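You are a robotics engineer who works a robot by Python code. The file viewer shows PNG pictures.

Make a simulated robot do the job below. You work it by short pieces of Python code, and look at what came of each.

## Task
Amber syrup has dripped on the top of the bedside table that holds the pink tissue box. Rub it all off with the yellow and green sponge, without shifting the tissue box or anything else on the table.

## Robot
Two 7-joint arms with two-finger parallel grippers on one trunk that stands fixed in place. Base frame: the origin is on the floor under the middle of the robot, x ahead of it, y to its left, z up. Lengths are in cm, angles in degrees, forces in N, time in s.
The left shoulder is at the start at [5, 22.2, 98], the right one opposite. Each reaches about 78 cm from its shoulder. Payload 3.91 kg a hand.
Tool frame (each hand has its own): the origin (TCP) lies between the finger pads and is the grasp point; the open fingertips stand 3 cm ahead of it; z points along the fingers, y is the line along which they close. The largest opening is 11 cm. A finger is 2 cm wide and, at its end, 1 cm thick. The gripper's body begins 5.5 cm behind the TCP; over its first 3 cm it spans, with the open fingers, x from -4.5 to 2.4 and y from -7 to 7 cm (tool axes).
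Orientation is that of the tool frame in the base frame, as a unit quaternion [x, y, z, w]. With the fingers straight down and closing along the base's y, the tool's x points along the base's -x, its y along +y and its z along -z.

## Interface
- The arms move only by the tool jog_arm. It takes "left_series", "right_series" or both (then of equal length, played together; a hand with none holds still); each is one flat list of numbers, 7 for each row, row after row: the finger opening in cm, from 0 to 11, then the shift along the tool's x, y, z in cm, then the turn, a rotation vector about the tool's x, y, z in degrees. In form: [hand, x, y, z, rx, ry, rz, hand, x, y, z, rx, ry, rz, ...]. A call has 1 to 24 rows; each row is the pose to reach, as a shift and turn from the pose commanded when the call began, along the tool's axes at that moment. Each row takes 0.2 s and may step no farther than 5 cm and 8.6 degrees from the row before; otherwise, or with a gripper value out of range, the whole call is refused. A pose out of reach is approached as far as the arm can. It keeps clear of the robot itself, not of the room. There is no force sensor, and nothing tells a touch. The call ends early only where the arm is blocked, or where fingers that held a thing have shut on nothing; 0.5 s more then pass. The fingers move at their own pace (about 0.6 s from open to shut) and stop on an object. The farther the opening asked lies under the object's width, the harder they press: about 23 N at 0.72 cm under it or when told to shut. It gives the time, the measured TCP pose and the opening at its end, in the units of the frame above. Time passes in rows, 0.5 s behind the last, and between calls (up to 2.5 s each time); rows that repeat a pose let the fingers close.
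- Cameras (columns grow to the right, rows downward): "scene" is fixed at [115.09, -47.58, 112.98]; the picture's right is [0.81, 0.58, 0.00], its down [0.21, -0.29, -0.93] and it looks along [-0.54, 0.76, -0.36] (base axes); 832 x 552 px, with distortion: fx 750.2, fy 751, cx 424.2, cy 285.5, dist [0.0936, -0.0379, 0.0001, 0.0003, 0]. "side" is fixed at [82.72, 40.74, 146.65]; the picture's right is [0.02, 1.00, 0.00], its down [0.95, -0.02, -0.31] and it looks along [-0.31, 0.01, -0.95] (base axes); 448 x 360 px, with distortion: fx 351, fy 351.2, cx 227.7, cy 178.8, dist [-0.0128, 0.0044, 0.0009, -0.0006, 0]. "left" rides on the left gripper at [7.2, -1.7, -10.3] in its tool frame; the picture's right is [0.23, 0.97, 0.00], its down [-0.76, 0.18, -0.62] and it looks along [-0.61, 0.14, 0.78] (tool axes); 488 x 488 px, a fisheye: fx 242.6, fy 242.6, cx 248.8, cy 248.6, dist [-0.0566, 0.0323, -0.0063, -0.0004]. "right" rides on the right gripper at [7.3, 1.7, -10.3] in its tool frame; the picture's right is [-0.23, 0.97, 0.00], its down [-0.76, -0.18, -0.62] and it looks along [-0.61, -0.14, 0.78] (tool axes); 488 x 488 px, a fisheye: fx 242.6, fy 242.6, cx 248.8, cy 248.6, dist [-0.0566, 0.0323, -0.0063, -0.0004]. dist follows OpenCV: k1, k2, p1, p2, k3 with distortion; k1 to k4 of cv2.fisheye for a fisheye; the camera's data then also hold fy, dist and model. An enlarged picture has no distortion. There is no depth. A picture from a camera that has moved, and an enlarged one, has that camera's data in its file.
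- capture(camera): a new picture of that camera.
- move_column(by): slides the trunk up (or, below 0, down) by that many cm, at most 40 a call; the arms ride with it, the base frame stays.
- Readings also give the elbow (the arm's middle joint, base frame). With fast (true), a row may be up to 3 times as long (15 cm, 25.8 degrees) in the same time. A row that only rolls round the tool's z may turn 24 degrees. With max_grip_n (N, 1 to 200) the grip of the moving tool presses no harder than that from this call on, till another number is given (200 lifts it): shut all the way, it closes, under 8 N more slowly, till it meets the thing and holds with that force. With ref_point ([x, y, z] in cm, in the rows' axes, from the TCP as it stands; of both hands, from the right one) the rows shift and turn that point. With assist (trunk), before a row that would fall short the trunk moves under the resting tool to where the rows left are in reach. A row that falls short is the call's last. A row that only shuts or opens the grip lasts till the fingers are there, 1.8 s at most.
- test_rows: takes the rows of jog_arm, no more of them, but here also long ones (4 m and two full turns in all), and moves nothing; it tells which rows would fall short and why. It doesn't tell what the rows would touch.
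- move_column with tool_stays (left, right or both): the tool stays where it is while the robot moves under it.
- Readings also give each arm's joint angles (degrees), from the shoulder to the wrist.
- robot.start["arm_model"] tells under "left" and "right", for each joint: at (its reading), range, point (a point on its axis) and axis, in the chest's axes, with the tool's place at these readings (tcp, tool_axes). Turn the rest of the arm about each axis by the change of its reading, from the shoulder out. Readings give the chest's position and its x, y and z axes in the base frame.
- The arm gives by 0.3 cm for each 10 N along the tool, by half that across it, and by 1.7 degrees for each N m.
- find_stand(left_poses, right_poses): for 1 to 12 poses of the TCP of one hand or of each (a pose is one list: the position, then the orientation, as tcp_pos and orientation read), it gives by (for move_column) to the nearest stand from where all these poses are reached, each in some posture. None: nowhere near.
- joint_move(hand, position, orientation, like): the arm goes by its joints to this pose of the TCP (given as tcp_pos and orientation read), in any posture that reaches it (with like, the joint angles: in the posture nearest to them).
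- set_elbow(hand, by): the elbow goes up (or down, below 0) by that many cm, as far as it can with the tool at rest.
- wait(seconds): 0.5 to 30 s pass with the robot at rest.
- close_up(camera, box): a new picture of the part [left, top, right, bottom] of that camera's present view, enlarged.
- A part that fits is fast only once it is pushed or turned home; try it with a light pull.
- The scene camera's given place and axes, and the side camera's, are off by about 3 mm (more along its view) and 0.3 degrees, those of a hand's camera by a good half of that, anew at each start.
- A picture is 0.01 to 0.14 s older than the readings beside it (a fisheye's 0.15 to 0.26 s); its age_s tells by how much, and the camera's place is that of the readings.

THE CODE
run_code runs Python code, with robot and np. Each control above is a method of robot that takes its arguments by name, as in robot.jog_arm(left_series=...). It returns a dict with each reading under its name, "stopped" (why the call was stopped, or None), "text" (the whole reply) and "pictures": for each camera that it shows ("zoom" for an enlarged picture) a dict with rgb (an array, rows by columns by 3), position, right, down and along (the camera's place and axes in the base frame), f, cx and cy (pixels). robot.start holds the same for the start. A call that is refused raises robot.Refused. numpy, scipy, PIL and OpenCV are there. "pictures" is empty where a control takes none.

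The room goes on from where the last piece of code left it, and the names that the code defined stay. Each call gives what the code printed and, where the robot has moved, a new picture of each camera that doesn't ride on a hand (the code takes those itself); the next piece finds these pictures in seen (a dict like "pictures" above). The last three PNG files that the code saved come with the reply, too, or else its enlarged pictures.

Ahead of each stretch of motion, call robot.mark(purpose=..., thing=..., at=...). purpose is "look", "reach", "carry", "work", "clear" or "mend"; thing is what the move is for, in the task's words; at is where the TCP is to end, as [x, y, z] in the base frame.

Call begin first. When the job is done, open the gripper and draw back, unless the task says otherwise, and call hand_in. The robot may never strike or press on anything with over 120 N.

Request:
begin()

```text
The code runs in /workdir/runs/start0.
time_s: 0.0
left_tcp_pos: [31.72, 46.23, 71.42]
left_orientation: [0.001, 1.0, 0.0, -0.001]
left_finger_gap: 11.02
left_joint angles: [-4.3, 105.6, -23.6, 110.3, 96.4, -58.8, 15.7]
left_elbow: [7.47, 51.31, 104.86]
right_tcp_pos: [46.02, 6.45, 80.47]
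right_orientation: [0.001, 1.0, 0.0, 0.0]
right_finger_gap: 10.99
right_joint angles: [90.3, -0.2, -87.6, 70.5, -90.5, 92.4, -109.1]
right_elbow: [34.46, -20.02, 98.34]
trunk travel left (down, up): [-22.2, 26.1]
chest position: [0.02, -0.07, 97.84]
chest axes: [[1.0, -0.0002, 0.0], [0.0002, 1.0, 0.0], [0.0, 0.0, 1.0]]
at 0 s; pictures: scene, side
```

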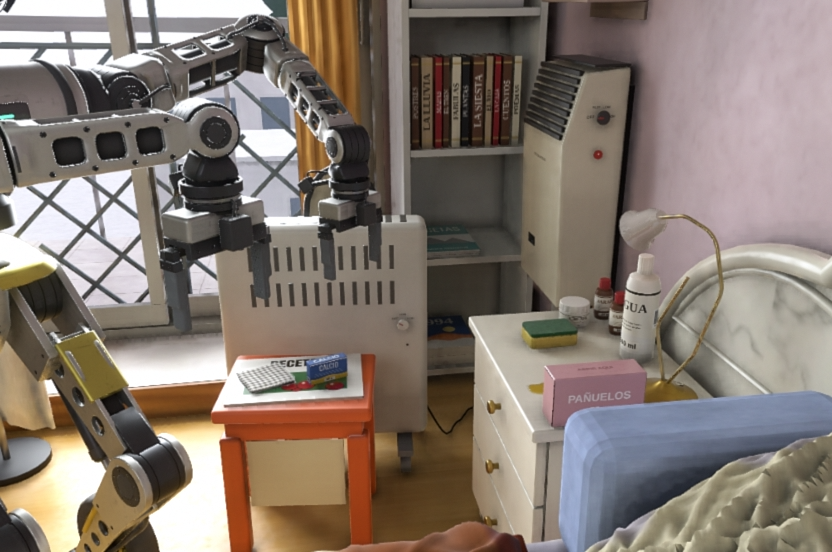

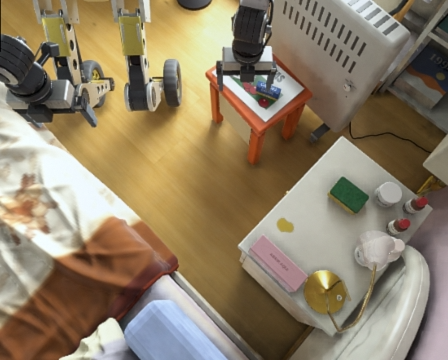

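```python
print(robot.start.keys())
for k,v in robot.start.items():
    if k!='pictures': print(k,v)
for k,p in robot.start['pictures'].items():
    print(k,{a:(b if a!='rgb' else b.shape) for a,b in p.items()})
z1=robot.close_up(camera='side',box=[230,130,440,340])
z2=robot.close_up(camera='scene',box=[460,230,720,460])
for z in (z1,z2):
    print(z['text']); print({a:(b if a!='rgb' else b.shape) for a,b in z['pictures']['zoom'].items()})
```

```text
dict_keys(['stopped', 'text', 'time_s', 'left_tcp_pos', 'left_orientation', 'left_finger_gap', 'left_joint angles', 'left_elbow', 'right_tcp_pos', 'right_orientation', 'right_finger_gap', 'right_joint angles', 'right_elbow', 'trunk travel left (down, up)', 'chest position', 'chest axes', 'pictures', 'arm_model'])
stopped None
text time_s: 0.0
left_tcp_pos: [31.72, 46.23, 71.42]
left_orientation: [0.001, 1.0, 0.0, -0.001]
left_finger_gap: 11.02
left_joint angles: [-4.3, 105.6, -23.6, 110.3, 96.4, -58.8, 15.7]
left_elbow: [7.47, 51.31, 104.86]
right_tcp_pos: [46.02, 6.45, 80.47]
right_orientation: [0.001, 1.0, 0.0, 0.0]
right_finger_gap: 10.99
right_joint angles: [90.3, -0.2, -87.6, 70.5, -90.5, 92.4, -109.1]
right_elbow: [34.46, -20.02, 98.34]
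trunk travel left (down, up): [-22.2, 26.1]
chest position: [0.02, -0.07, 97.84]
chest axes: [[1.0, -0.0002, 0.0], [0.0002, 1.0, 0.0], [0.0, 0.0, 1.0]]
time_s 0.0
left_tcp_pos [31.72, 46.23, 71.42]
left_orientation [0.001, 1.0, 0.0, -0.001]
left_finger_gap 11.02
left_joint angles [-4.3, 105.6, -23.6, 110.3, 96.4, -58.8, 15.7]
left_elbow [7.47, 51.31, 104.86]
right_tcp_pos [46.02, 6.45, 80.47]
right_orientation [0.001, 1.0, 0.0, 0.0]
right_finger_gap 10.99
right_joint angles [90.3, -0.2, -87.6, 70.5, -90.5, 92.4, -109.1]
right_elbow [34.46, -20.02, 98.34]
trunk travel left (down, up) [-22.2, 26.1]
chest position [0.02, -0.07, 97.84]
chest axes [[1.0, -0.0002, 0.0], [0.0002, 1.0, 0.0], [0.0, 0.0, 1.0]]
arm_model {'left': {'at': [-4.31, 105.64, -23.56, 110.3, 96.4, -58.81, 15.74], 'range': [[-66.0, 170.0], [-23.0, 147.0], [-147.0, 147.0], [2.0, 144.0], [-164.0, 164.0], [-115.0, 115.0], [-172.0, 172.0]], 'point': [[5.0, 15.78, 0.0], [5.0, 22.22, 0.0], [5.18, 30.82, 2.4], [7.37, 51.1, 7.09], [15.61, 50.83, 2.51], [31.73, 46.27, -7.63], [31.73, 46.27, -13.13]], 'axis': [[0.0, -1.0, 0.0], [0.9972, 0.0, -0.0752], [-0.0203, -0.963, -0.2688], [-0.4649, 0.2471, -0.8502], [-0.8231, 0.233, 0.5178], [-0.2722, -0.9622, 0.0003], [-0.0001, 0.0003, 1.0]], 'slides': [False, False, False, False, False, False, False], 'tcp': [31.73, 46.26, -26.63], 'tool_axes': [[-1.0, 0.0009, -0.0001], [0.0009, 1.0, -0.0003], [0.0001, -0.0003, -1.0]]}, 'right': {'at': [90.33, -0.24, -87.55, 70.51, -90.5, 92.45, -109.14], 'range': [[-66.0, 170.0], [-23.0, 147.0], [-147.0, 147.0], [2.0, 144.0], [-164.0, 164.0], [-115.0, 115.0], [-172.0, 172.0]], 'point': [[5.0, -15.78, 0.0], [5.0, -22.22, 0.0], [13.93, -22.19, 0.05], [34.75, -20.1, 0.26], [39.68, -12.07, 0.63], [46.13, 6.4, 1.45], [46.13, 6.4, -4.05]], 'axis':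 [[0.0, -1.0, 0.0], [0.0058, 0.0, -1.0], [1.0, 0.0041, 0.0058], [-0.0056, -0.0427, 0.9991], [0.3296, 0.9432, 0.0421], [-0.944, 0.3299, 0.0001], [-0.0003, -0.0005, -1.0]], 'slides': [False, False, False, False, False, False, False], 'tcp': [46.12, 6.39, -17.55], 'tool_axes': [[-1.0, 0.002, 0.0003], [0.002, 1.0, -0.0005], [-0.0003, -0.0005, -1.0]]}}
scene {'position': array([115.09, -47.58, 112.98]), 'right': array([0.8132, 0.582 , 0.    ]), 'down': array([ 0.2089, -0.2919, -0.9333]), 'along': array([-0.5432,  0.759 , -0.359 ]), 'f': 750.2, 'cx': 424.2, 'cy': 285.5, 'fy': 751.0, 'dist': array([ 0.0936, -0.0379,  0.0001,  0.0003,  0.    ]), 'model': 'radial', 'age_s': 0.127, 'rgb': (552, 832, 3)}
right {'position': array([38.9 ,  8.02, 90.73]), 'right': array([ 0.2292,  0.9733, -0.0012]), 'down': array([ 0.7619, -0.1786,  0.6226]), 'along': array([ 0.6058, -0.1436, -0.7826]), 'f': 242.6, 'cx': 248.8, 'cy': 248.6, 'fy': 242.6, 'dist': array([-0.0566,  0.0323, -0.0063, -0.0004]), 'model': 'fisheye', 'age_s': 0.217, 'rgb': (488, 488, 3)}
left {'position': array([24.4 , 44.48, 81.58]), 'right': array([-2.254e-01,  9.743e-01,  3.000e-04]), 'down': array([0.7619, 0.1761, 0.6234]), 'along': array([ 0.6073,  0.1407, -0.782 ]), 'f': 242.6, 'cx': 248.8, 'cy': 248.6, 'fy': 242.6, 'dist': array([-0.0566,  0.0323, -0.0063, -0.0004]), 'model': 'fisheye', 'age_s': 0.184, 'rgb': (488, 488, 3)}
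side {'position': array([ 82.72,  40.74, 146.65]), 'right': array([0.0226, 0.9997, 0.    ]), 'down': array([ 0.949 , -0.0215, -0.3146]), 'along': array([-0.3145,  0.0071, -0.9492]), 'f': 351.0, 'cx': 227.7, 'cy': 178.8, 'fy': 351.2, 'dist': array([-0.0128,  0.0044,  0.0009, -0.0006,  0.    ]), 'model': 'radial', 'age_s': 0.125, 'rgb': (360, 448, 3)}
1.70 times; it has an f, cx and cy of its own
{'position': array([ 82.72,  40.74, 146.65]), 'right': array([0.0226, 0.9997, 0.    ]), 'down': array([ 0.949 , -0.0215, -0.3146]), 'along': array([-0.3145,  0.0071, -0.9492]), 'f': 596.2, 'cx': 59.1, 'cy': 83.3, 'age_s': 0.125, 'rgb': (358, 448, 3)}
2.41 times; it has an f, cx and cy of its own
{'position': array([115.09, -47.58, 112.98]), 'right': array([0.8132, 0.582 , 0.    ]), 'down': array([ 0.2089, -0.2919, -0.9333]), 'along': array([-0.5432,  0.759 , -0.359 ]), 'f': 1804.5, 'cx': 22.3, 'cy': 133.1, 'age_s': 0.127, 'rgb': (550, 832, 3)}
at 0 s; pictures: 002_zoom.png, 003_zoom.png
```

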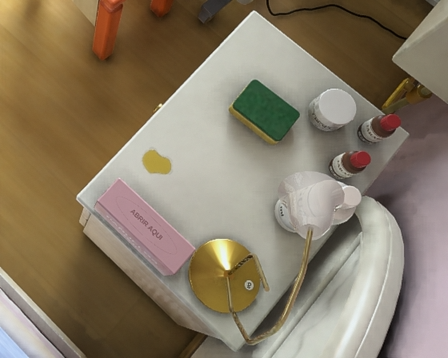

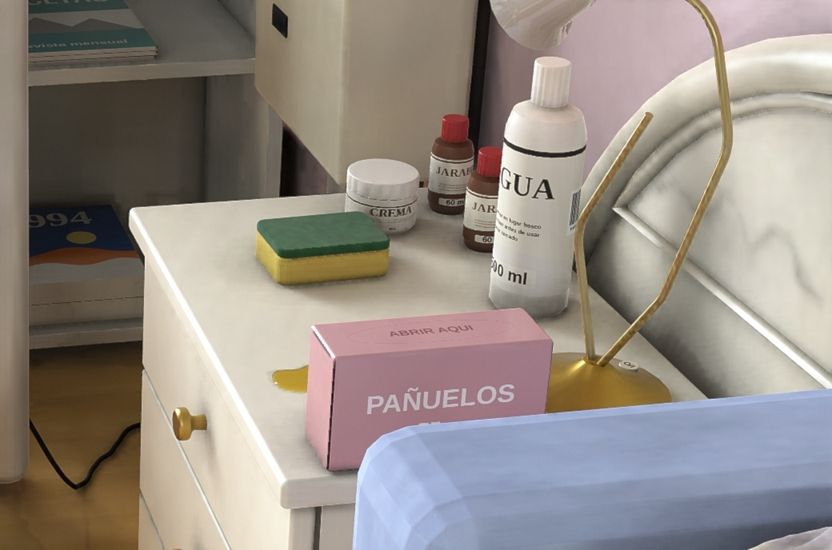

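```python
from PIL import Image
import cv2
def save(p,name,s=1):
    im=Image.fromarray(p['rgb'] if isinstance(p,dict) else p)
    if s!=1: im=im.resize((int(im.width*s),int(im.height*s)),Image.BICUBIC)
    im.save(name)
def zoom(c,box):
    return robot.close_up(camera=c,box=box)['pictures']['zoom']
sA=zoom('side',[311,165,386,225])
sB=zoom('side',[236,205,326,300])
cA=zoom('scene',[485,285,624,377])
save(sA,'a.png',2);save(sB,'b.png',2);save(cA,'c.png')
for p in(sA,sB,cA):print(p['f'],p['cx'],p['cy'],p['rgb'].shape)
```

```text
2084.1 -495.2 83.0 (358, 448, 3)
1322.1 22.5 -98.7 (358, 448, 3)
4502.2 -361.9 2.9 (550, 832, 3)
at 0 s; pictures: a.png, b.png, c.png
```

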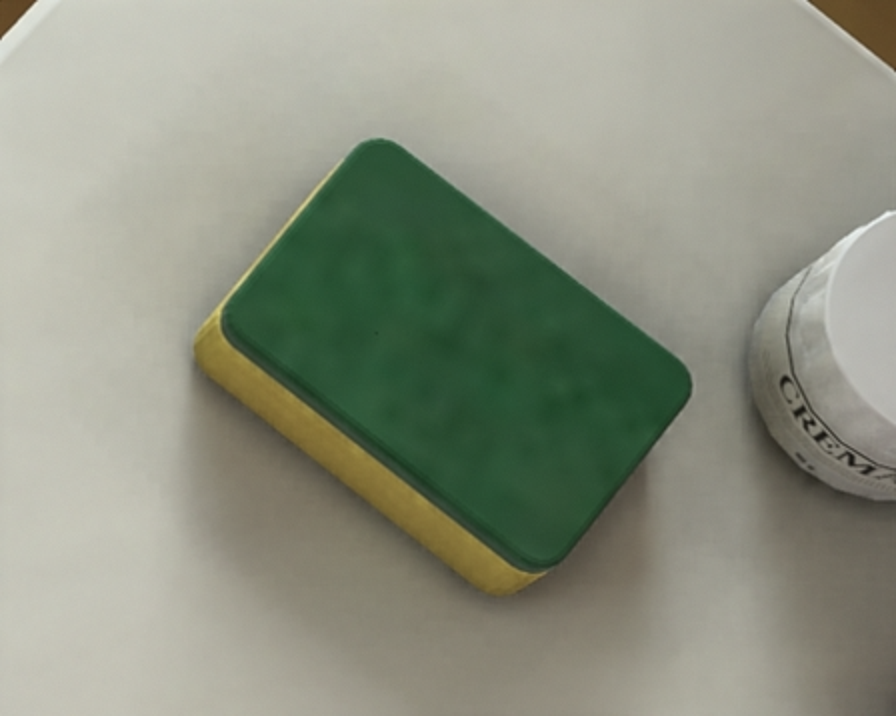

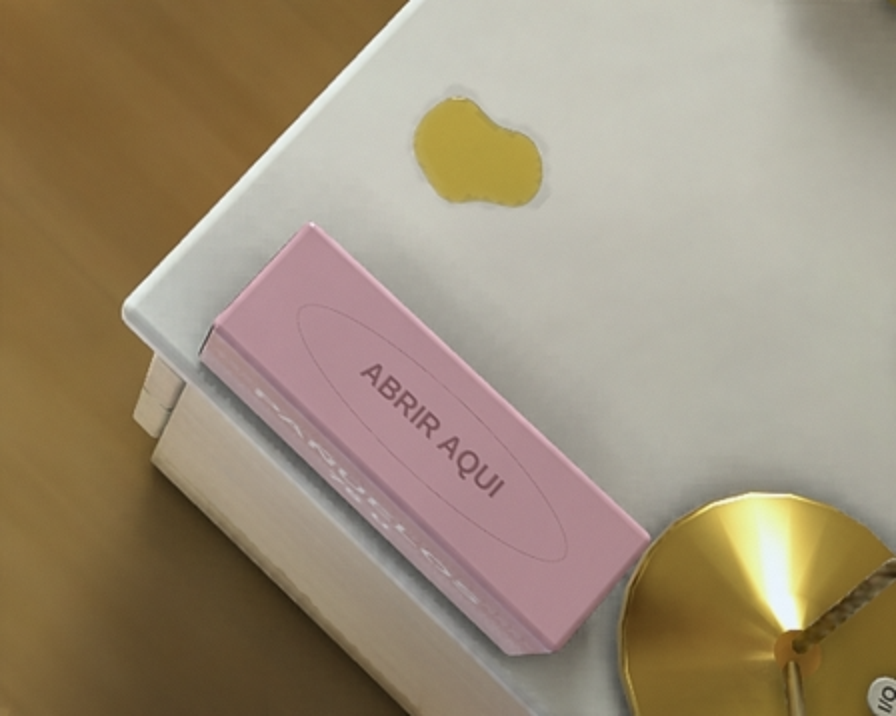

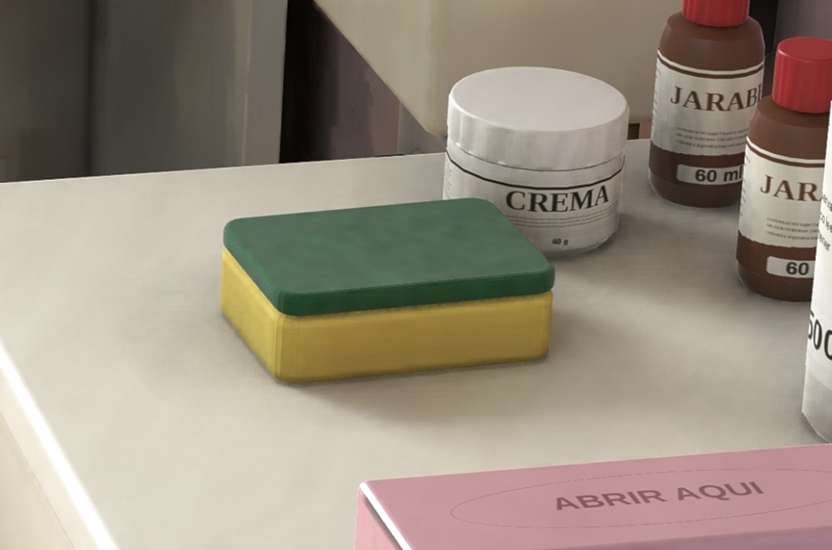

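```python
from scipy.spatial.transform import Rotation as Rot
np.set_printoptions(precision=2,suppress=True)
def ray(p,u,v):
    K=np.array([[p['f'],0,p['cx']],[0,p.get('fy',p['f']),p['cy']],[0,0,1.]])
    pt=np.array([[[u,v]]],float)
    m=p.get('model')
    if m=='fisheye': x,y=cv2.fisheye.undistortPoints(pt,K,np.array(p['dist'],float)).ravel()
    elif m=='radial': x,y=cv2.undistortPoints(pt,K,np.array(p['dist'],float)).ravel()
    else: x,y=(u-p['cx'])/p['f'],(v-p['cy'])/p['f']
    d=x*np.array(p['right'])+y*np.array(p['down'])+np.array(p['along'])
    return np.array(p['position'],float),d/np.linalg.norm(d)
def proj(p,X):
    X=np.atleast_2d(np.array(X,float))-p['position']
    c=X@np.array([p['right'],p['down'],p['along']]).T
    K=np.array([[p['f'],0,p['cx']],[0,p.get('fy',p['f']),p['cy']],[0,0,1.]])
    m=p.get('model')
    if m=='fisheye': return cv2.fisheye.projectPoints(c[None],np.zeros(3),np.zeros(3),K,np.array(p['dist'],float))[0][0]
    d=np.array(p['dist'],float) if m=='radial' else np.zeros(5)
    return cv2.projectPoints(c,np.zeros(3),np.zeros(3),K,d)[0][:,0]
def tri(*rs):
    A=np.zeros((3,3));b=np.zeros(3)
    for o,d in rs:
        M=np.eye(3)-np.outer(d,d);A+=M;b+=M@o
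    X=np.linalg.solve(A,b)
    return X,[round(float(np.linalg.norm(np.cross(X-o,d))),2) for o,d in rs]
def onz(r,z):
    o,d=r;return o+d*(z-o[2])/d[2]
Z1=z1['pictures']['zoom'];Z2=z2['pictures']['zoom']
def h(u):return (u+.5)/2-.5
print('box top')
for s,c in [((311,223),(311,324)),((216,324),(331,356)),((553,653),(553,340)),((650,539),(522,307))]:
    print(tri(ray(sB,h(s[0]),h(s[1])),ray(Z2,*c)))
print('table')
print(tri(ray(sB,h(124),h(308)),ray(Z2,284,483)))
print(tri(ray(Z1,254,11),ray(Z2,130,209)))
print('sponge')
for s,c in [((374,126),(216,222)),((216,320),(283,297)),((547,575),(560,268)),((702,381),(483,195))]:
    print(tri(ray(sA,h(s[0]),h(s[1])),ray(cA,*c)))
print('box bottom',tri(ray(sB,h(201),h(355)),ray(Z2,329,471)))
cB=zoom('scene',[490,345,629,437]);save(cB,'a.png')
for k in('left','right'): save(robot.start['pictures'][k],k+'.png',2)
```

```text
box top
(array([68.57, 49.94, 58.62]), [0.08, 0.08])
(array([71.76, 46.6 , 58.67]), [0.01, 0.01])
(array([82.38, 56.86, 58.69]), [0.09, 0.09])
(array([78.98, 60.26, 58.69]), [0.1, 0.1])
table
(array([70.18, 43.92, 50.16]), [0.15, 0.15])
(array([37.85, 76.56, 49.72]), [0.05, 0.05])
sponge
(array([51.5 , 73.85, 53.05]), [0.07, 0.07])
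(array([56.26, 69.5 , 53.25]), [0.08, 0.08])
(array([62.54, 76.33, 53.4 ]), [0.11, 0.11])
(array([57.92, 80.58, 53.25]), [0.01, 0.01])
box bottom (array([71.97, 46.63, 50.34]), [0.19, 0.19])
at 0 s; pictures: a.png, left.png, right.png
```

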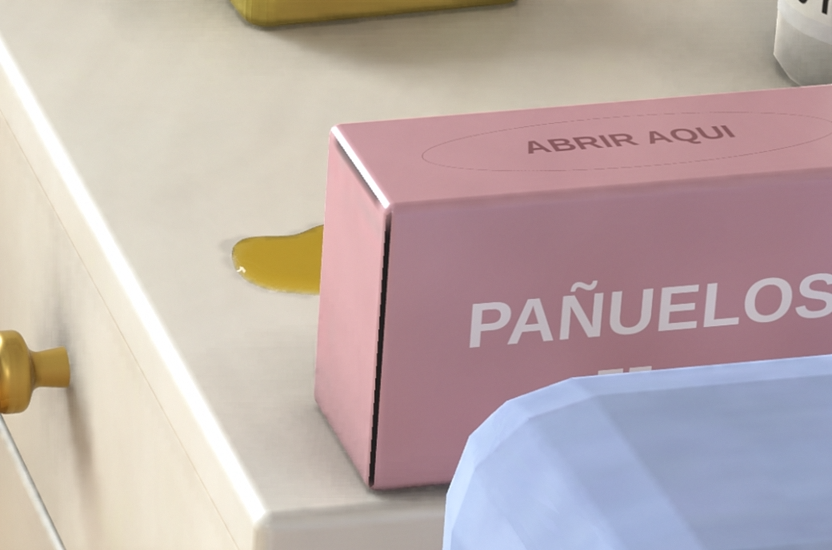

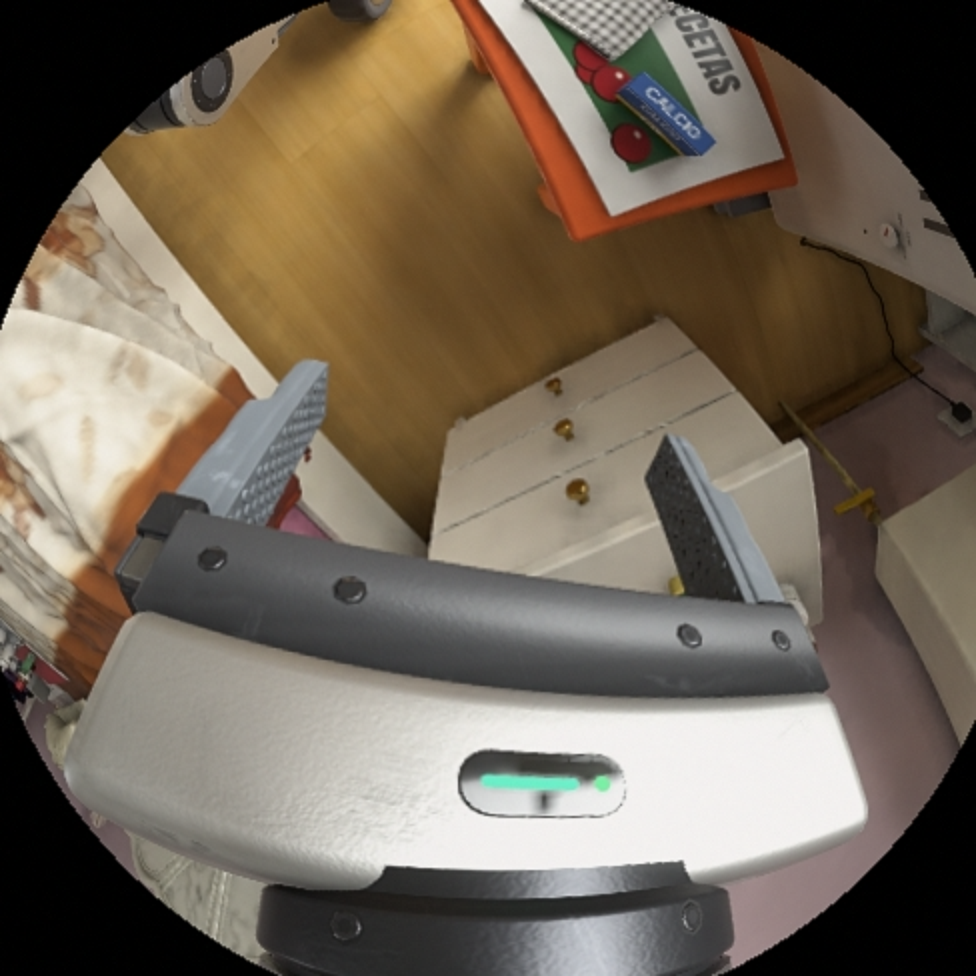

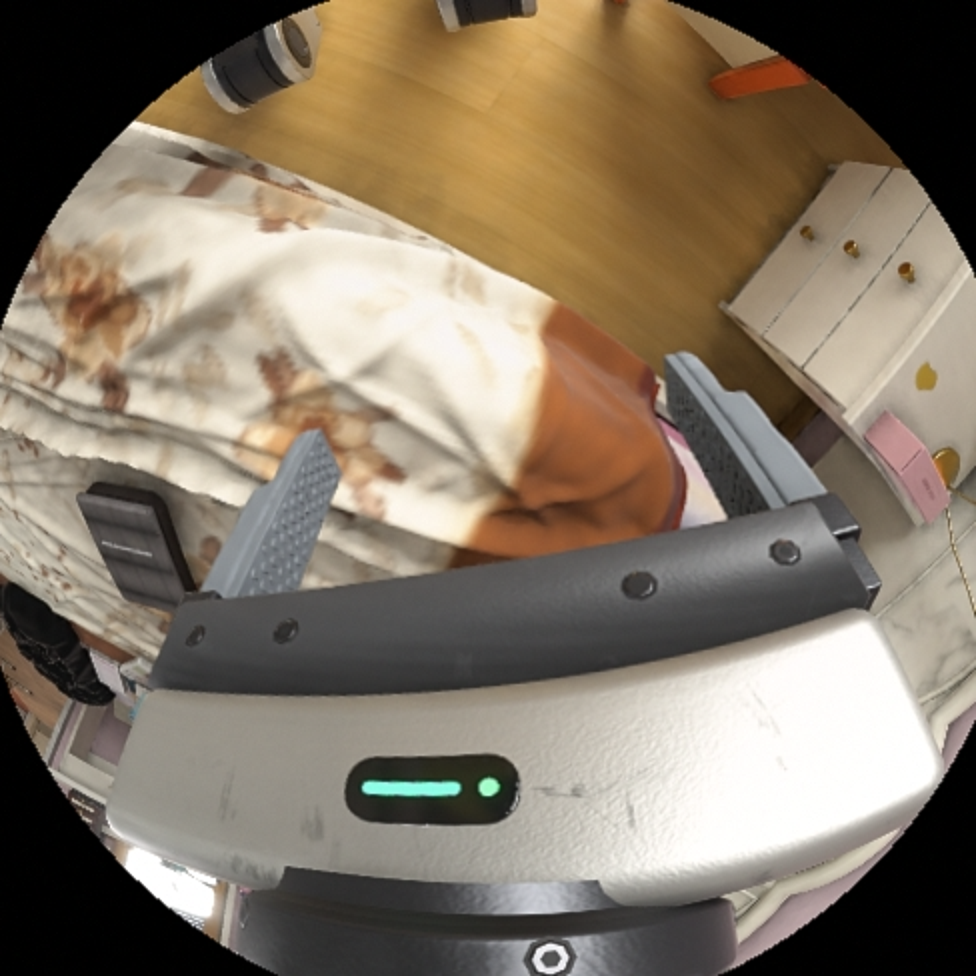

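```python
S0=robot.start['pictures']
TZ=50.2
def ortho(p,z,x0=35,x1=100,y0=38,y1=103,s=14):
    xs=x0+np.arange(int((x1-x0)*s))/s; ys=y0+np.arange(int((y1-y0)*s))/s
    Y,X=np.meshgrid(ys,xs)
    uv=proj(p,np.c_[X.ravel(),Y.ravel(),np.full(X.size,z)]).reshape(*X.shape,2).astype(np.float32)
    im=cv2.remap(p['rgb'],uv[...,0],uv[...,1],cv2.INTER_CUBIC)
    return im
def grid(im,x0=35,x1=100,y0=38,y1=103,s=14,step=5):
    im=im.copy()
    for x in range(int(np.ceil(x0/step)*step),int(x1),step):
        for y in range(int(np.ceil(y0/step)*step),int(y1),step):
            cv2.drawMarker(im,(int((y-y0)*s),int((x-x0)*s)),(0,0,255),cv2.MARKER_CROSS,6,1)
            cv2.putText(im,str(y),(int((y-y0)*s)-8,12),0,.4,(255,0,0),1)
        cv2.putText(im,str(x),(0,int((x-x0)*s)+4),0,.4,(255,0,0),1)
    return im
save(grid(ortho(Z1,TZ)),'a.png')
# syrup outline
hsv=cv2.cvtColor(sB['rgb'],cv2.COLOR_RGB2HSV)
m=((hsv[...,1]>100)).astype(np.uint8);m[:, :195]=0;m[:,285:]=0;m[:35]=0;m[115:]=0
cnt=max(cv2.findContours(m,cv2.RETR_EXTERNAL,cv2.CHAIN_APPROX_NONE)[0],key=len)[:,0]
SY=np.array([onz(ray(sB,*q),TZ) for q in cnt]);print('syrup',SY.mean(0),SY.min(0),SY.max(0))
im=cB['rgb'].copy()
for q in proj(cB,SY):cv2.circle(im,tuple(np.round(q).astype(int)),1,(255,0,0),-1)
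save(im,'b.png')
def Rtool(yaw,tilt,camup=True):
    a,t=np.radians([yaw,tilt]);f=np.array([np.cos(a),np.sin(a),0]);up=np.array([0,0,1.])
    z=f*np.sin(t)-up*np.cos(t);x=f*np.cos(t)+up*np.sin(t)
    if not camup:x=-x
    return Rot.from_matrix(np.c_[x,np.cross(z,x),z])
SC=np.array([57.05,75.06,TZ]);u=np.array([np.cos(np.radians(47)),np.sin(np.radians(47)),0])
for back in(0,1,2,3):
    for tilt in(0,30,45,50,55,60,65,70):
        P=SC-u*back+[0,0,3.1]
        r=robot.find_stand(left_poses=[list(map(float,P))+list(map(float,Rtool(47,tilt).as_quat()))])
        print(back,tilt,r['text'][:150].replace('\n',' | '))
```

```text
syrup [64.83 57.03 50.2 ] [62.7  54.76 50.2 ] [66.62 59.34 50.2 ]
0 0 by: None
0 30 by: None
0 45 by: None
0 50 by: None
0 55 by: None
0 60 by: None
0 65 by: None
0 70 by: None
1 0 by: None
1 30 by: None
1 45 by: None
1 50 by: None
1 55 by: None
1 60 by: None
1 65 by: None
1 70 by: None
2 0 by: None
2 30 by: None
2 45 by: None
2 50 by: None
2 55 by: None
2 60 by: None
2 65 by: None
2 70 by: None
3 0 by: None
3 30 by: None
3 45 by: None
3 50 by: None
3 55 by: None
3 60 by: None
3 65 by: None
3 70 by: None
at 0 s; pictures: scene, side, a.png, b.png
```

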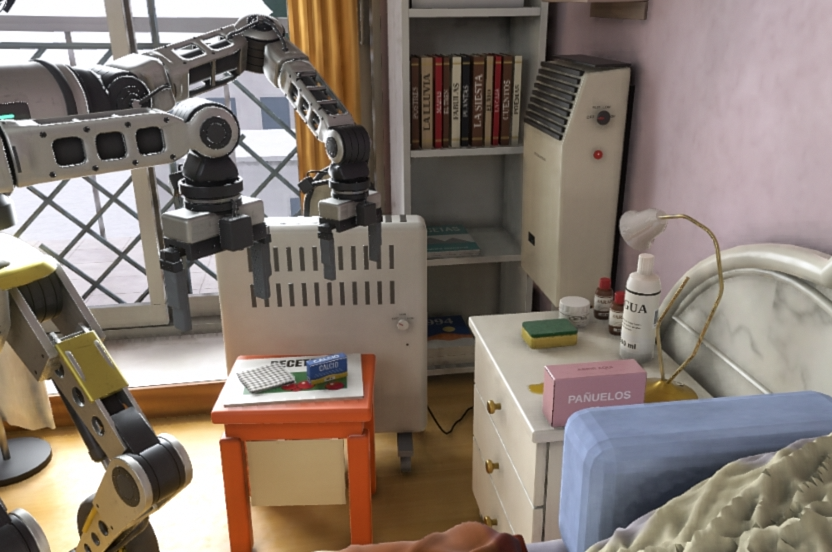

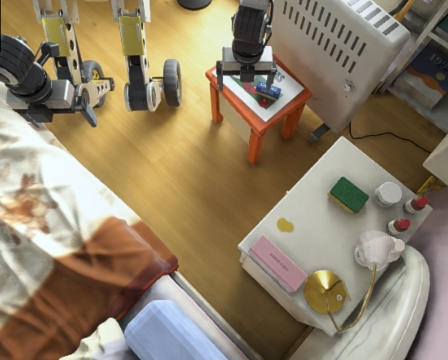

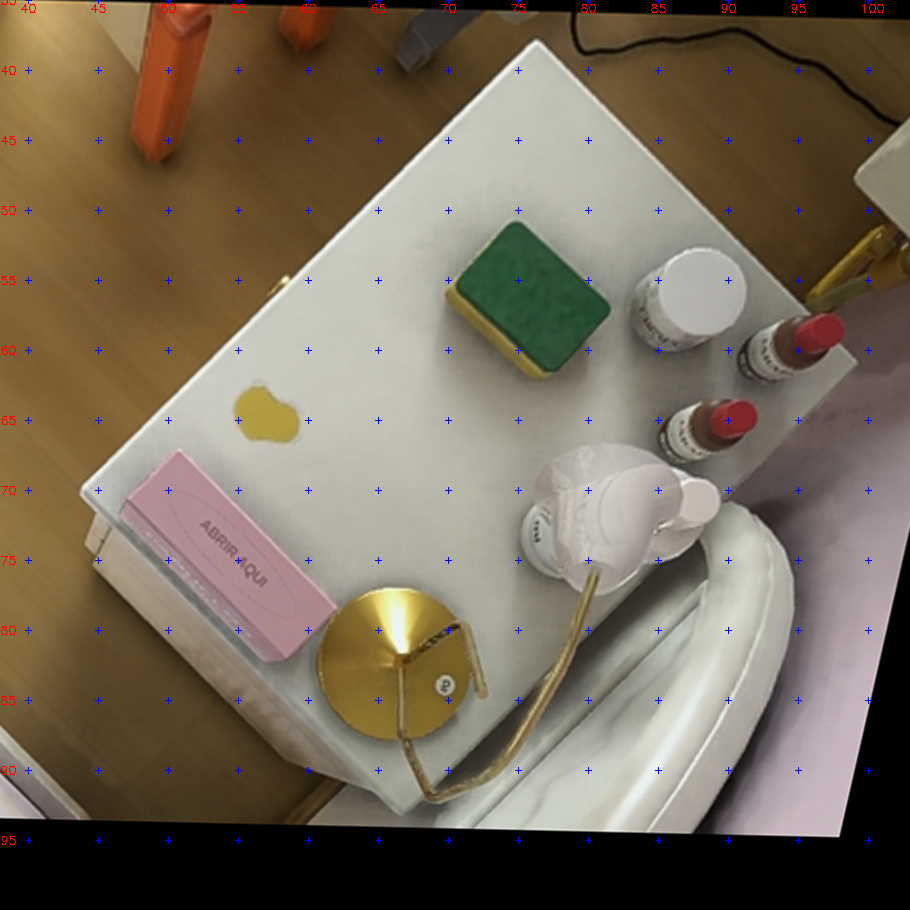

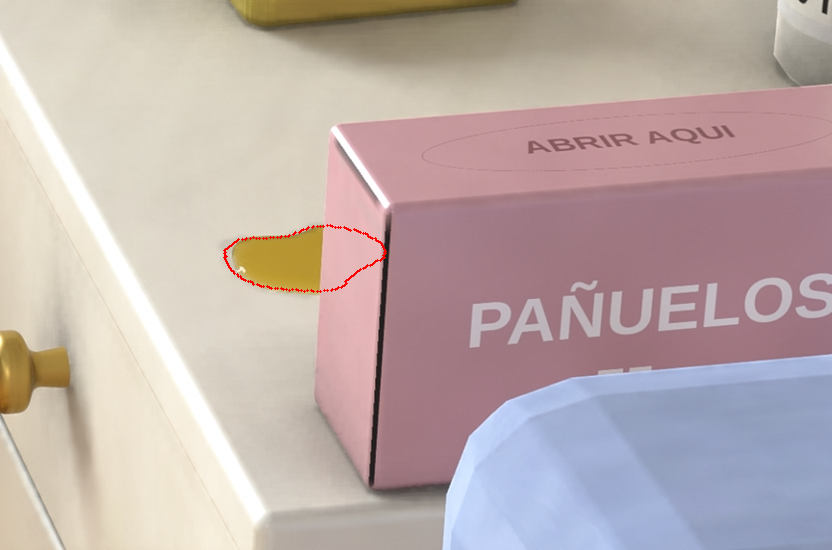

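```python
def fs(P,R,hand='left'):
    r=robot.find_stand(**{hand+'_poses':[list(map(float,P))+list(map(float,R.as_quat()))]})
    return r.get('by')
import time
t=time.time()
for cu in(True,False):
    for tilt in(0,30,45,60,75,85):
        print(cu,tilt,[(b,fs(SC-u*b+[0,0,3.1],Rtool(47,tilt,cu))) for b in(0,2,4,6,9,13,18,24)],round(time.time()-t))
for cu in(True,False):
    print('syrup',cu,[(tilt,fs([64.8,57,53.3],Rtool(35,tilt,cu))) for tilt in(0,30,45,60,75,85)])
```

```text
True 0 [(0, None), (2, None), (4, None), (6, None), (9, None), (13, None), (18, None), (24, -20.0)] 1
True 30 [(0, None), (2, None), (4, None), (6, None), (9, None), (13, -20.0), (18, -20.0), (24, -10.0)] 2
True 45 [(0, None), (2, None), (4, None), (6, None), (9, -20.0), (13, -20.0), (18, -20.0), (24, -10.0)] 4
True 60 [(0, None), (2, None), (4, None), (6, -20.0), (9, -20.0), (13, -20.0), (18, -10.0), (24, -10.0)] 5
True 75 [(0, None), (2, None), (4, -20.0), (6, -20.0), (9, -20.0), (13, -20.0), (18, -20.0), (24, -10.0)] 6
True 85 [(0, None), (2, None), (4, None), (6, -20.0), (9, -20.0), (13, -20.0), (18, -20.0), (24, -10.0)] 7
False 0 [(0, None), (2, None), (4, None), (6, None), (9, None), (13, None), (18, None), (24, -20.0)] 9
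False 30 [(0, None), (2, None), (4, None), (6, None), (9, None), (13, -20.0), (18, -20.0), (24, -10.0)] 10
False 45 [(0, None), (2, None), (4, None), (6, None), (9, -20.0), (13, -20.0), (18, -20.0), (24, -10.0)] 11
False 60 [(0, None), (2, None), (4, None), (6, -20.0), (9, -20.0), (13, -20.0), (18, -10.0), (24, -10.0)] 12
False 75 [(0, None), (2, None), (4, -20.0), (6, -20.0), (9, -20.0), (13, -20.0), (18, -20.0), (24, -10.0)] 13
False 85 [(0, None), (2, None), (4, None), (6, -20.0), (9, -20.0), (13, -20.0), (18, -20.0), (24, -10.0)] 15
syrup True [(0, None), (30, None), (45, None), (60, -20.0), (75, -20.0), (85, -20.0)]
syrup False [(0, None), (30, None), (45, None), (60, -20.0), (75, -20.0), (85, -20.0)]
at 0 s; pictures: scene, side
```

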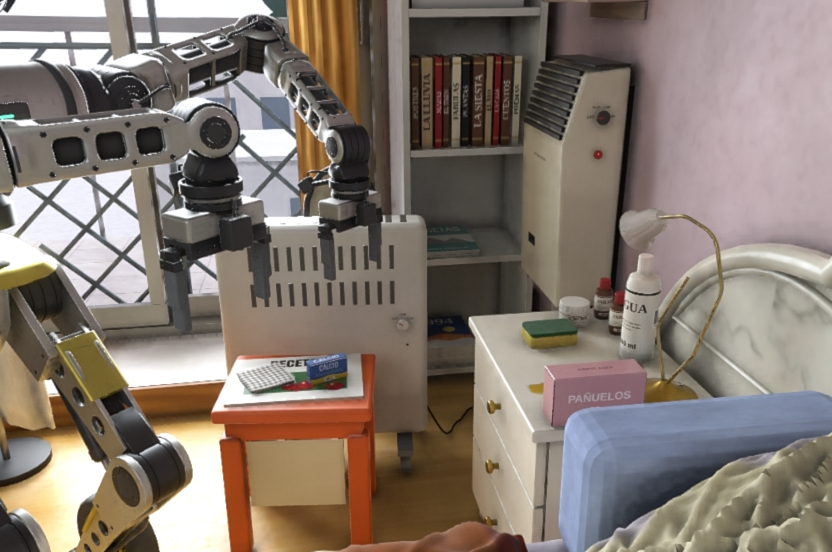

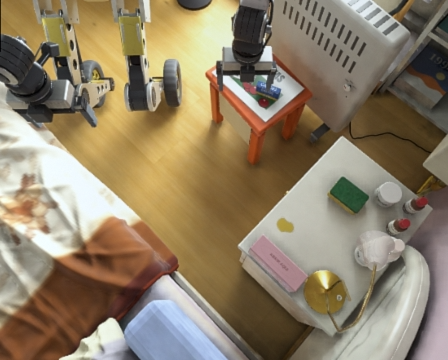

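```python
AM=robot.start['arm_model']
def fk(q,hand='left',pts=False):
    m=AM[hand];R=Rot.identity();t=np.zeros(3);P=[];A=[]
    for i in range(7):
        p=np.array(m['point'][i]);a=np.array(m['axis'][i]);a=a/np.linalg.norm(a)
        P.append(R.apply(p)+t);A.append(R.apply(a))
        r=Rot.from_rotvec(a*np.radians(q[i]-m['at'][i]))
        t=t+R.apply(p-r.apply(p));R=R*r
    X=R.apply(m['tcp'])+t;Rt=R*Rot.from_matrix(np.array(m['tool_axes']).T)
    return (X,Rt,np.array(P),np.array(A)) if pts else (X,Rt)
q=list(AM['left']['at'])
for e in(2,5,8,10,15,20,25,30,35,40,45,50):
    q[3]=e;X,Rt,P,A=fk(q,pts=True);print(e,round(np.linalg.norm(P[5]-P[1]),2),end='; ')
st=robot.start
def rel(P0,R0,P,R,g):
    return [float(g)]+list(map(float,R0.inv().apply(np.array(P)-P0)))+list(map(float,(R0.inv()*R).as_rotvec(degrees=True)))
P0=np.array(st['left_tcp_pos']);R0=Rot.from_quat(st['left_orientation'])
print()
for cu in(False,True):
  for back,tilt in[(3,60),(2,60),(2,65),(1.5,65),(1,70),(0,70)]:
    r=robot.test_rows(left_series=rel(P0,R0,SC-u*back+[0,0,3.0+22.1],Rtool(47,tilt,cu),11))
    print(cu,back,tilt,r['text'])
```

```text
2 58.63; 5 58.68; 8 58.7; 10 58.69; 15 58.59; 20 58.37; 25 58.04; 30 57.6; 35 57.06; 40 56.4; 45 55.64; 50 54.77; 
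False 3 60 every row is in reach
False 2 60 every row is in reach
False 2 65 every row is in reach
False 1.5 65 every row is in reach
False 1 70 every row is in reach
False 0 70 every row is in reach
True 3 60 every row is in reach
True 2 60 every row is in reach
True 2 65 every row is in reach
True 1.5 65 every row is in reach
True 1 70 every row is in reach
True 0 70 every row is in reach
at 0 s; pictures: scene, side
```

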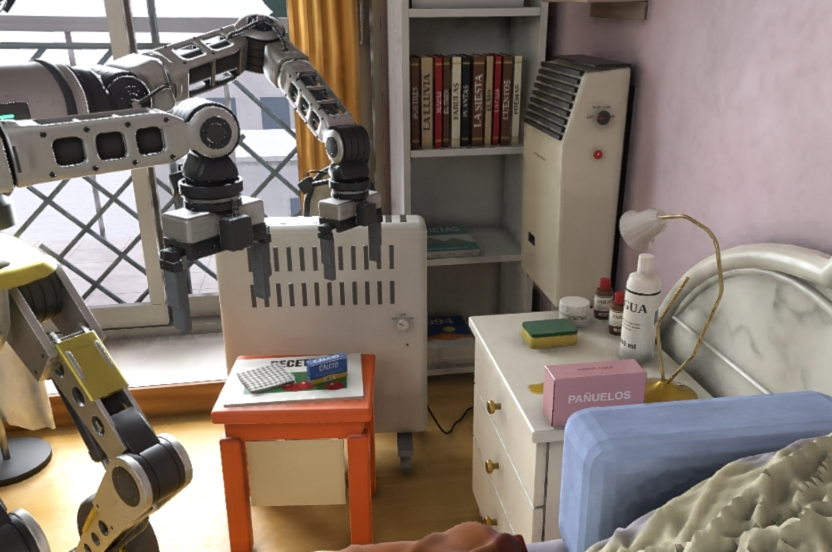

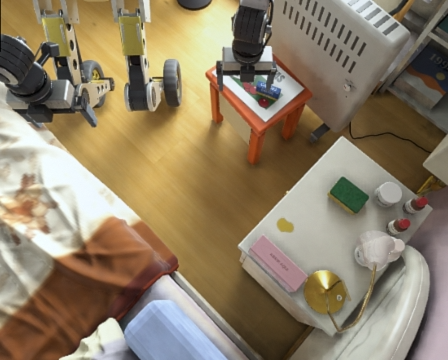

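```python
SH=np.array([5.02,22.15,97.84])
for d in(56,57,57.5,58,58.4,58.7,59.2,60):
    R=Rtool(46,55,True);W=SH+d*np.array([np.cos(.8),np.sin(.8),0]);P=W+19*R.apply([0,0,1])
    print(d,robot.test_rows(left_series=rel(P0,R0,P,R,11))['text'])
SHL=SH-[0,0,22.1]
for tilt in(45,50,55,60,65,70):
    print(tilt,[round(float(np.linalg.norm(SC-u*b+[0,0,3.0]-19*Rtool(47,tilt).apply([0,0,1])-SHL)),1) for b in(0,1,2,2.5,3,4)])
a=zoom('side',[190,0,420,185]);b=zoom('scene',[180,190,480,450]);c=zoom('side',[0,90,270,360])
save(a,'a.png',2);save(b,'b.png');save(c,'c.png',2)
```

```text
56 every row is in reach
57 every row is in reach
57.5 every row is in reach
58 every row is in reach
58.4 every row is in reach
58.7 every row is in reach
59.2 left hand would fall short: row 1 (row 1: joint 7 at its end (1 is at the shoulder); short by 0.7 cm and 2.0 degrees; no clear posture reaches the last pose from here; with assist the robot looks for a place from which the rows are in reach)
60 left hand would fall short: row 1 (row 1: the arm is stretched; short by 1.8 cm and 5.0 degrees; no clear posture reaches the last pose from here; with assist the robot looks for a place from which the rows are in reach)
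45 [61.5, 60.5, 59.5, 59.0, 58.5, 57.5]
50 [60.5, 59.6, 58.6, 58.1, 57.6, 56.6]
55 [59.8, 58.8, 57.8, 57.3, 56.9, 55.9]
60 [59.2, 58.2, 57.3, 56.8, 56.3, 55.3]
65 [58.8, 57.8, 56.9, 56.4, 55.9, 54.9]
70 [58.6, 57.6, 56.7, 56.2, 55.7, 54.8]
at 0 s; pictures: scene, side, a.png, b.png, c.png
```

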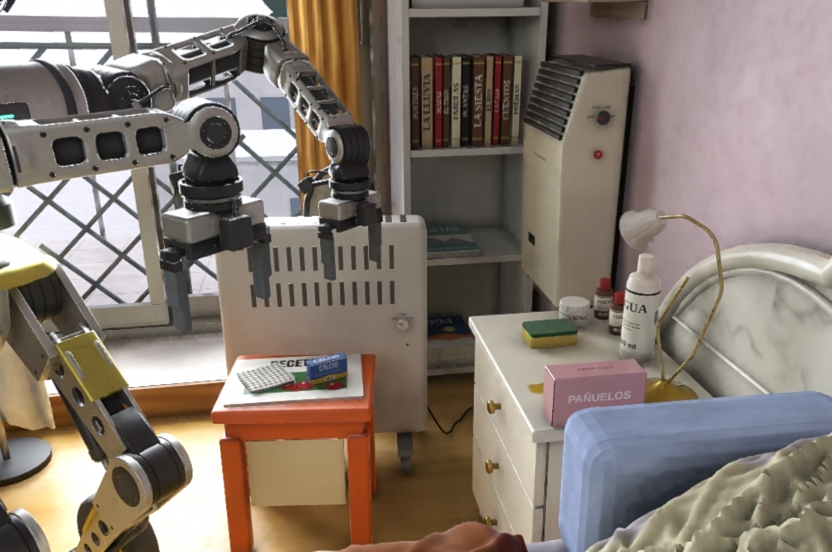

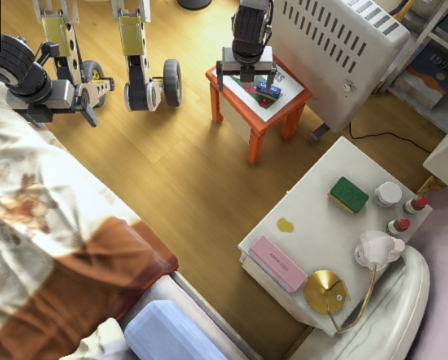

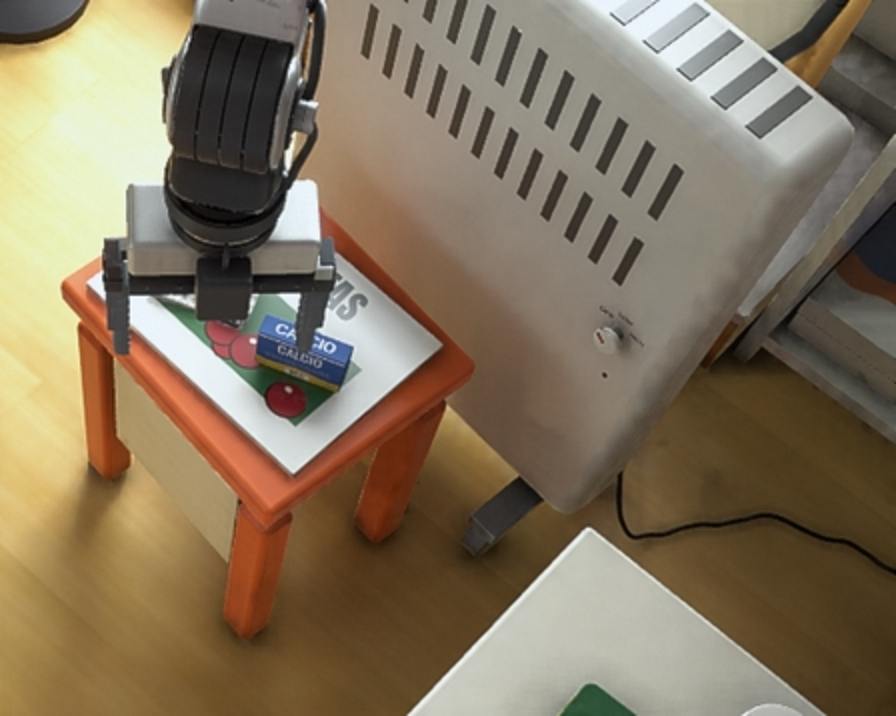

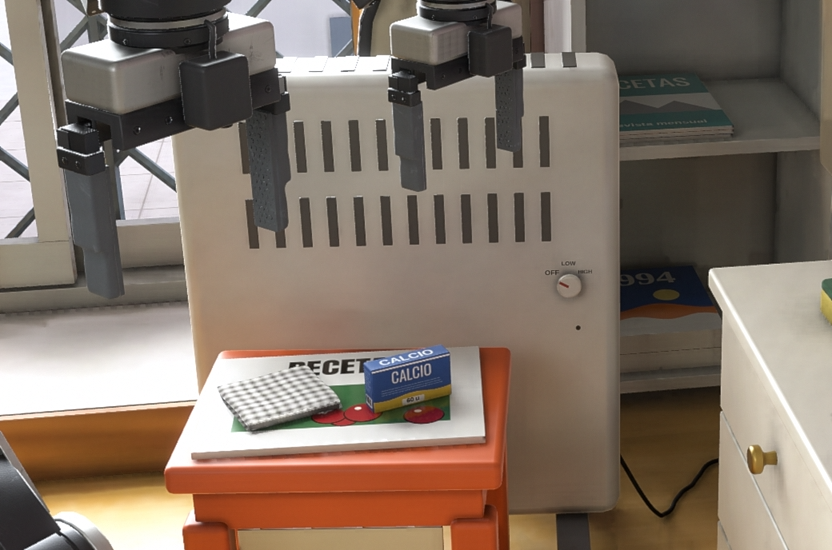

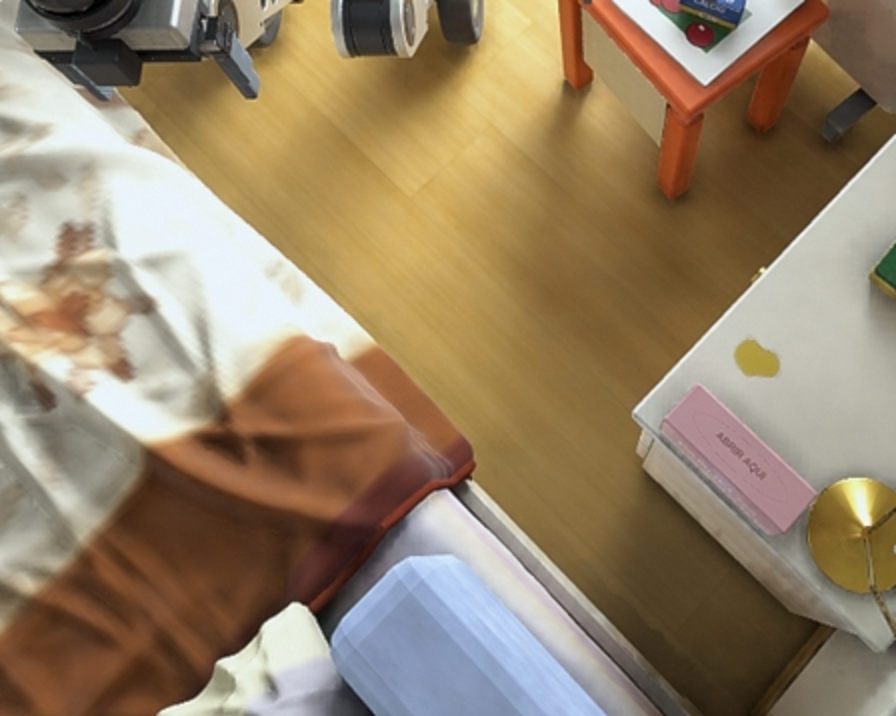

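```python
print('stool',tri(ray(a,h(270),h(511)),ray(b,502,465)),tri(ray(a,h(474),h(365)),ray(b,510,350)),tri(ray(a,h(63),h(285)),ray(b,165,470)))
print('calcio',tri(ray(a,h(353),h(347)),ray(b,444,346)))
print('radiator',tri(ray(a,h(785),h(175)),ray(b,612,72)),tri(ray(a,h(604),h(340)),ray(b,569,286)))
print('lamp head',tri(ray(S0['side'],374,248),ray(S0['scene'],641,228)))
print('bottle cap',tri(ray(Z1,349,197),ray(Z2,552,62)))
print('jar top',tri(ray(Z1,337,106),ray(Z2,382,168)))
print('bed',tri(ray(c,h(302),h(335)),ray(S0['right'],h(540),h(337))),tri(ray(c,h(143),h(444)),ray(S0['right'],h(484),h(516))),tri(ray(c,h(75),h(300)),ray(S0['right'],h(300),h(430))))
g1=zoom('scene',[140,130,330,340]);g2=zoom('scene',[280,140,420,290]);g3=zoom('side',[0,20,130,140])
save(g1,'a.png');save(g2,'b.png');save(g3,'c.png',2)
```

```text
stool (array([29.4 , 53.19, 35.92]), [0.5, 0.5]) (array([14.33, 73.17, 35.54]), [0.34, 0.34]) (array([ 4.44, 34.36, 35.68]), [0.09, 0.09])
calcio (array([15.93, 60.79, 41.46]), [0.37, 0.37])
radiator (array([16.04, 89.79, 63.42]), [0.42, 0.42]) (array([14.06, 84.34, 39.03]), [0.28, 0.28])
lamp head (array([74.72, 69.6 , 77.36]), [0.07, 0.07])
bottle cap (array([73.42, 77.87, 70.04]), [0.0, 0.0])
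jar top (array([57.26, 85.69, 55.18]), [0.03, 0.03])
bed (array([58.07,  7.11, 40.04]), [1.45, 1.45]) (array([71.83, -2.99, 52.31]), [2.01, 2.01]) (array([ 56.63, -16.08,  50.64]), [0.73, 0.73])
at 0 s; pictures: a.png, b.png, c.png
```

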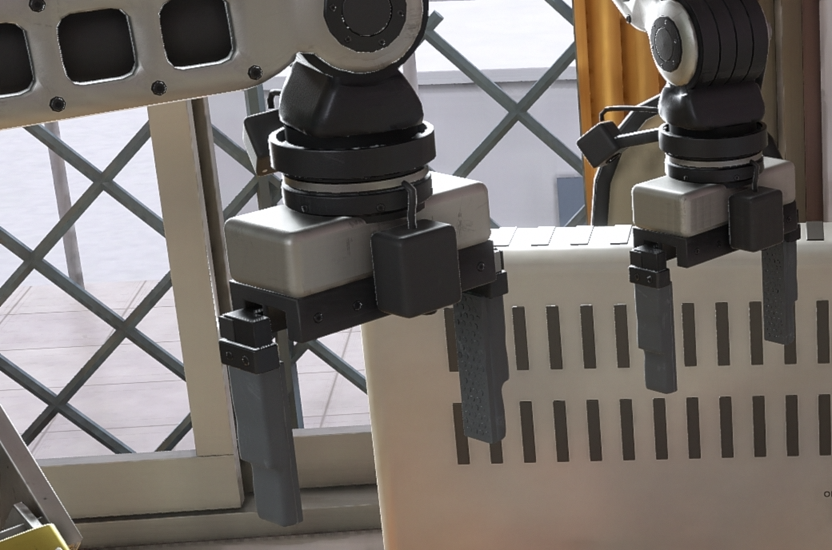

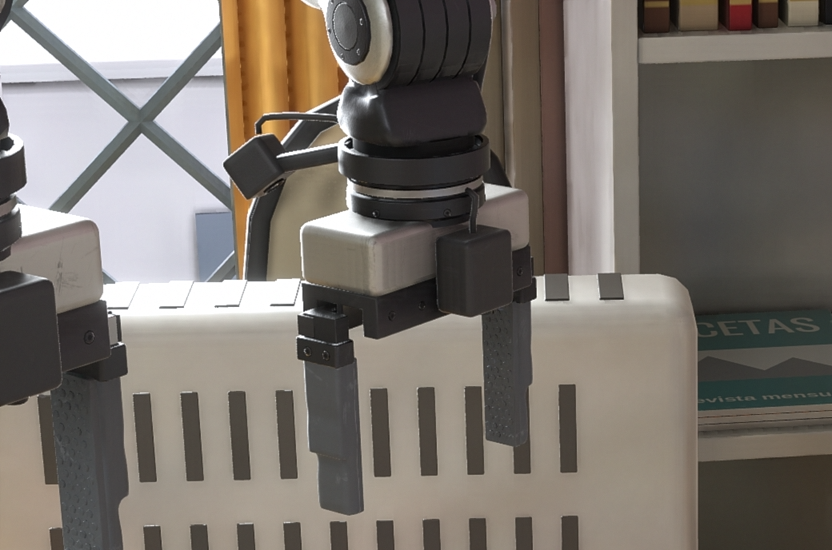

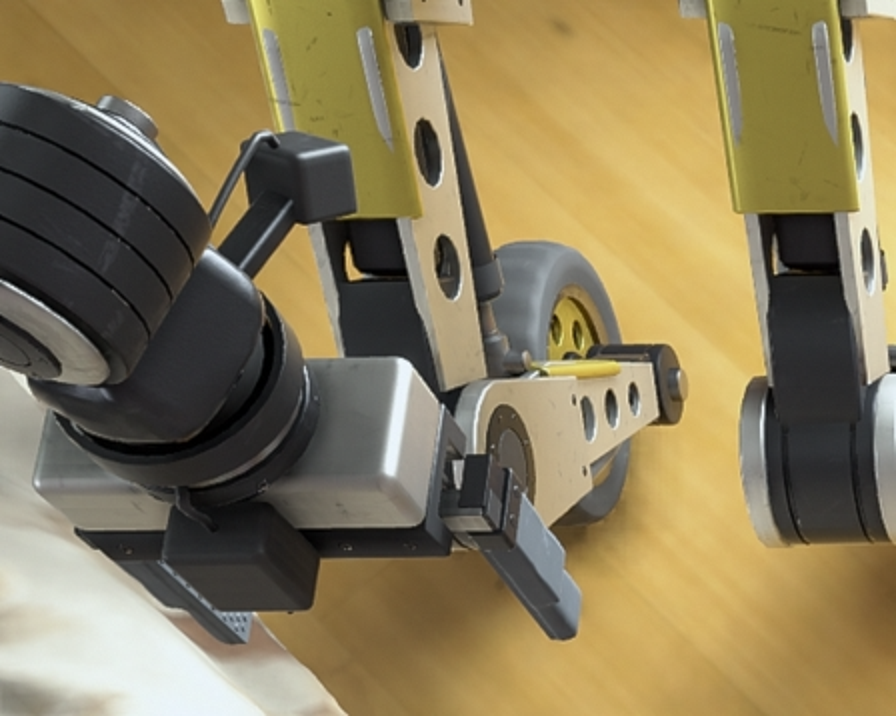

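```python
k1=zoom('scene',[0,220,330,552]);k2=zoom('side',[0,0,220,180]);k3=zoom('right',[40,0,340,300])
save(k1,'a.png');
im=k2['rgb'].copy()
for P in([46,6.45-6,55.3],[46,6.45+6,55.3]):
    cv2.circle(im,tuple(np.round(proj(k2,P)[0]).astype(int)),3,(255,0,0),-1)
save(im,'b.png',2)
im=k3['rgb'].copy()
for P in([46,6.45-6,55.3],[46,6.45+6,55.3]):
    cv2.circle(im,tuple(np.round(proj(k3,P)[0]).astype(int)),3,(255,0,0),-1)
save(im,'c.png',2)
```

```text
at 0 s; pictures: a.png, b.png, c.png
```

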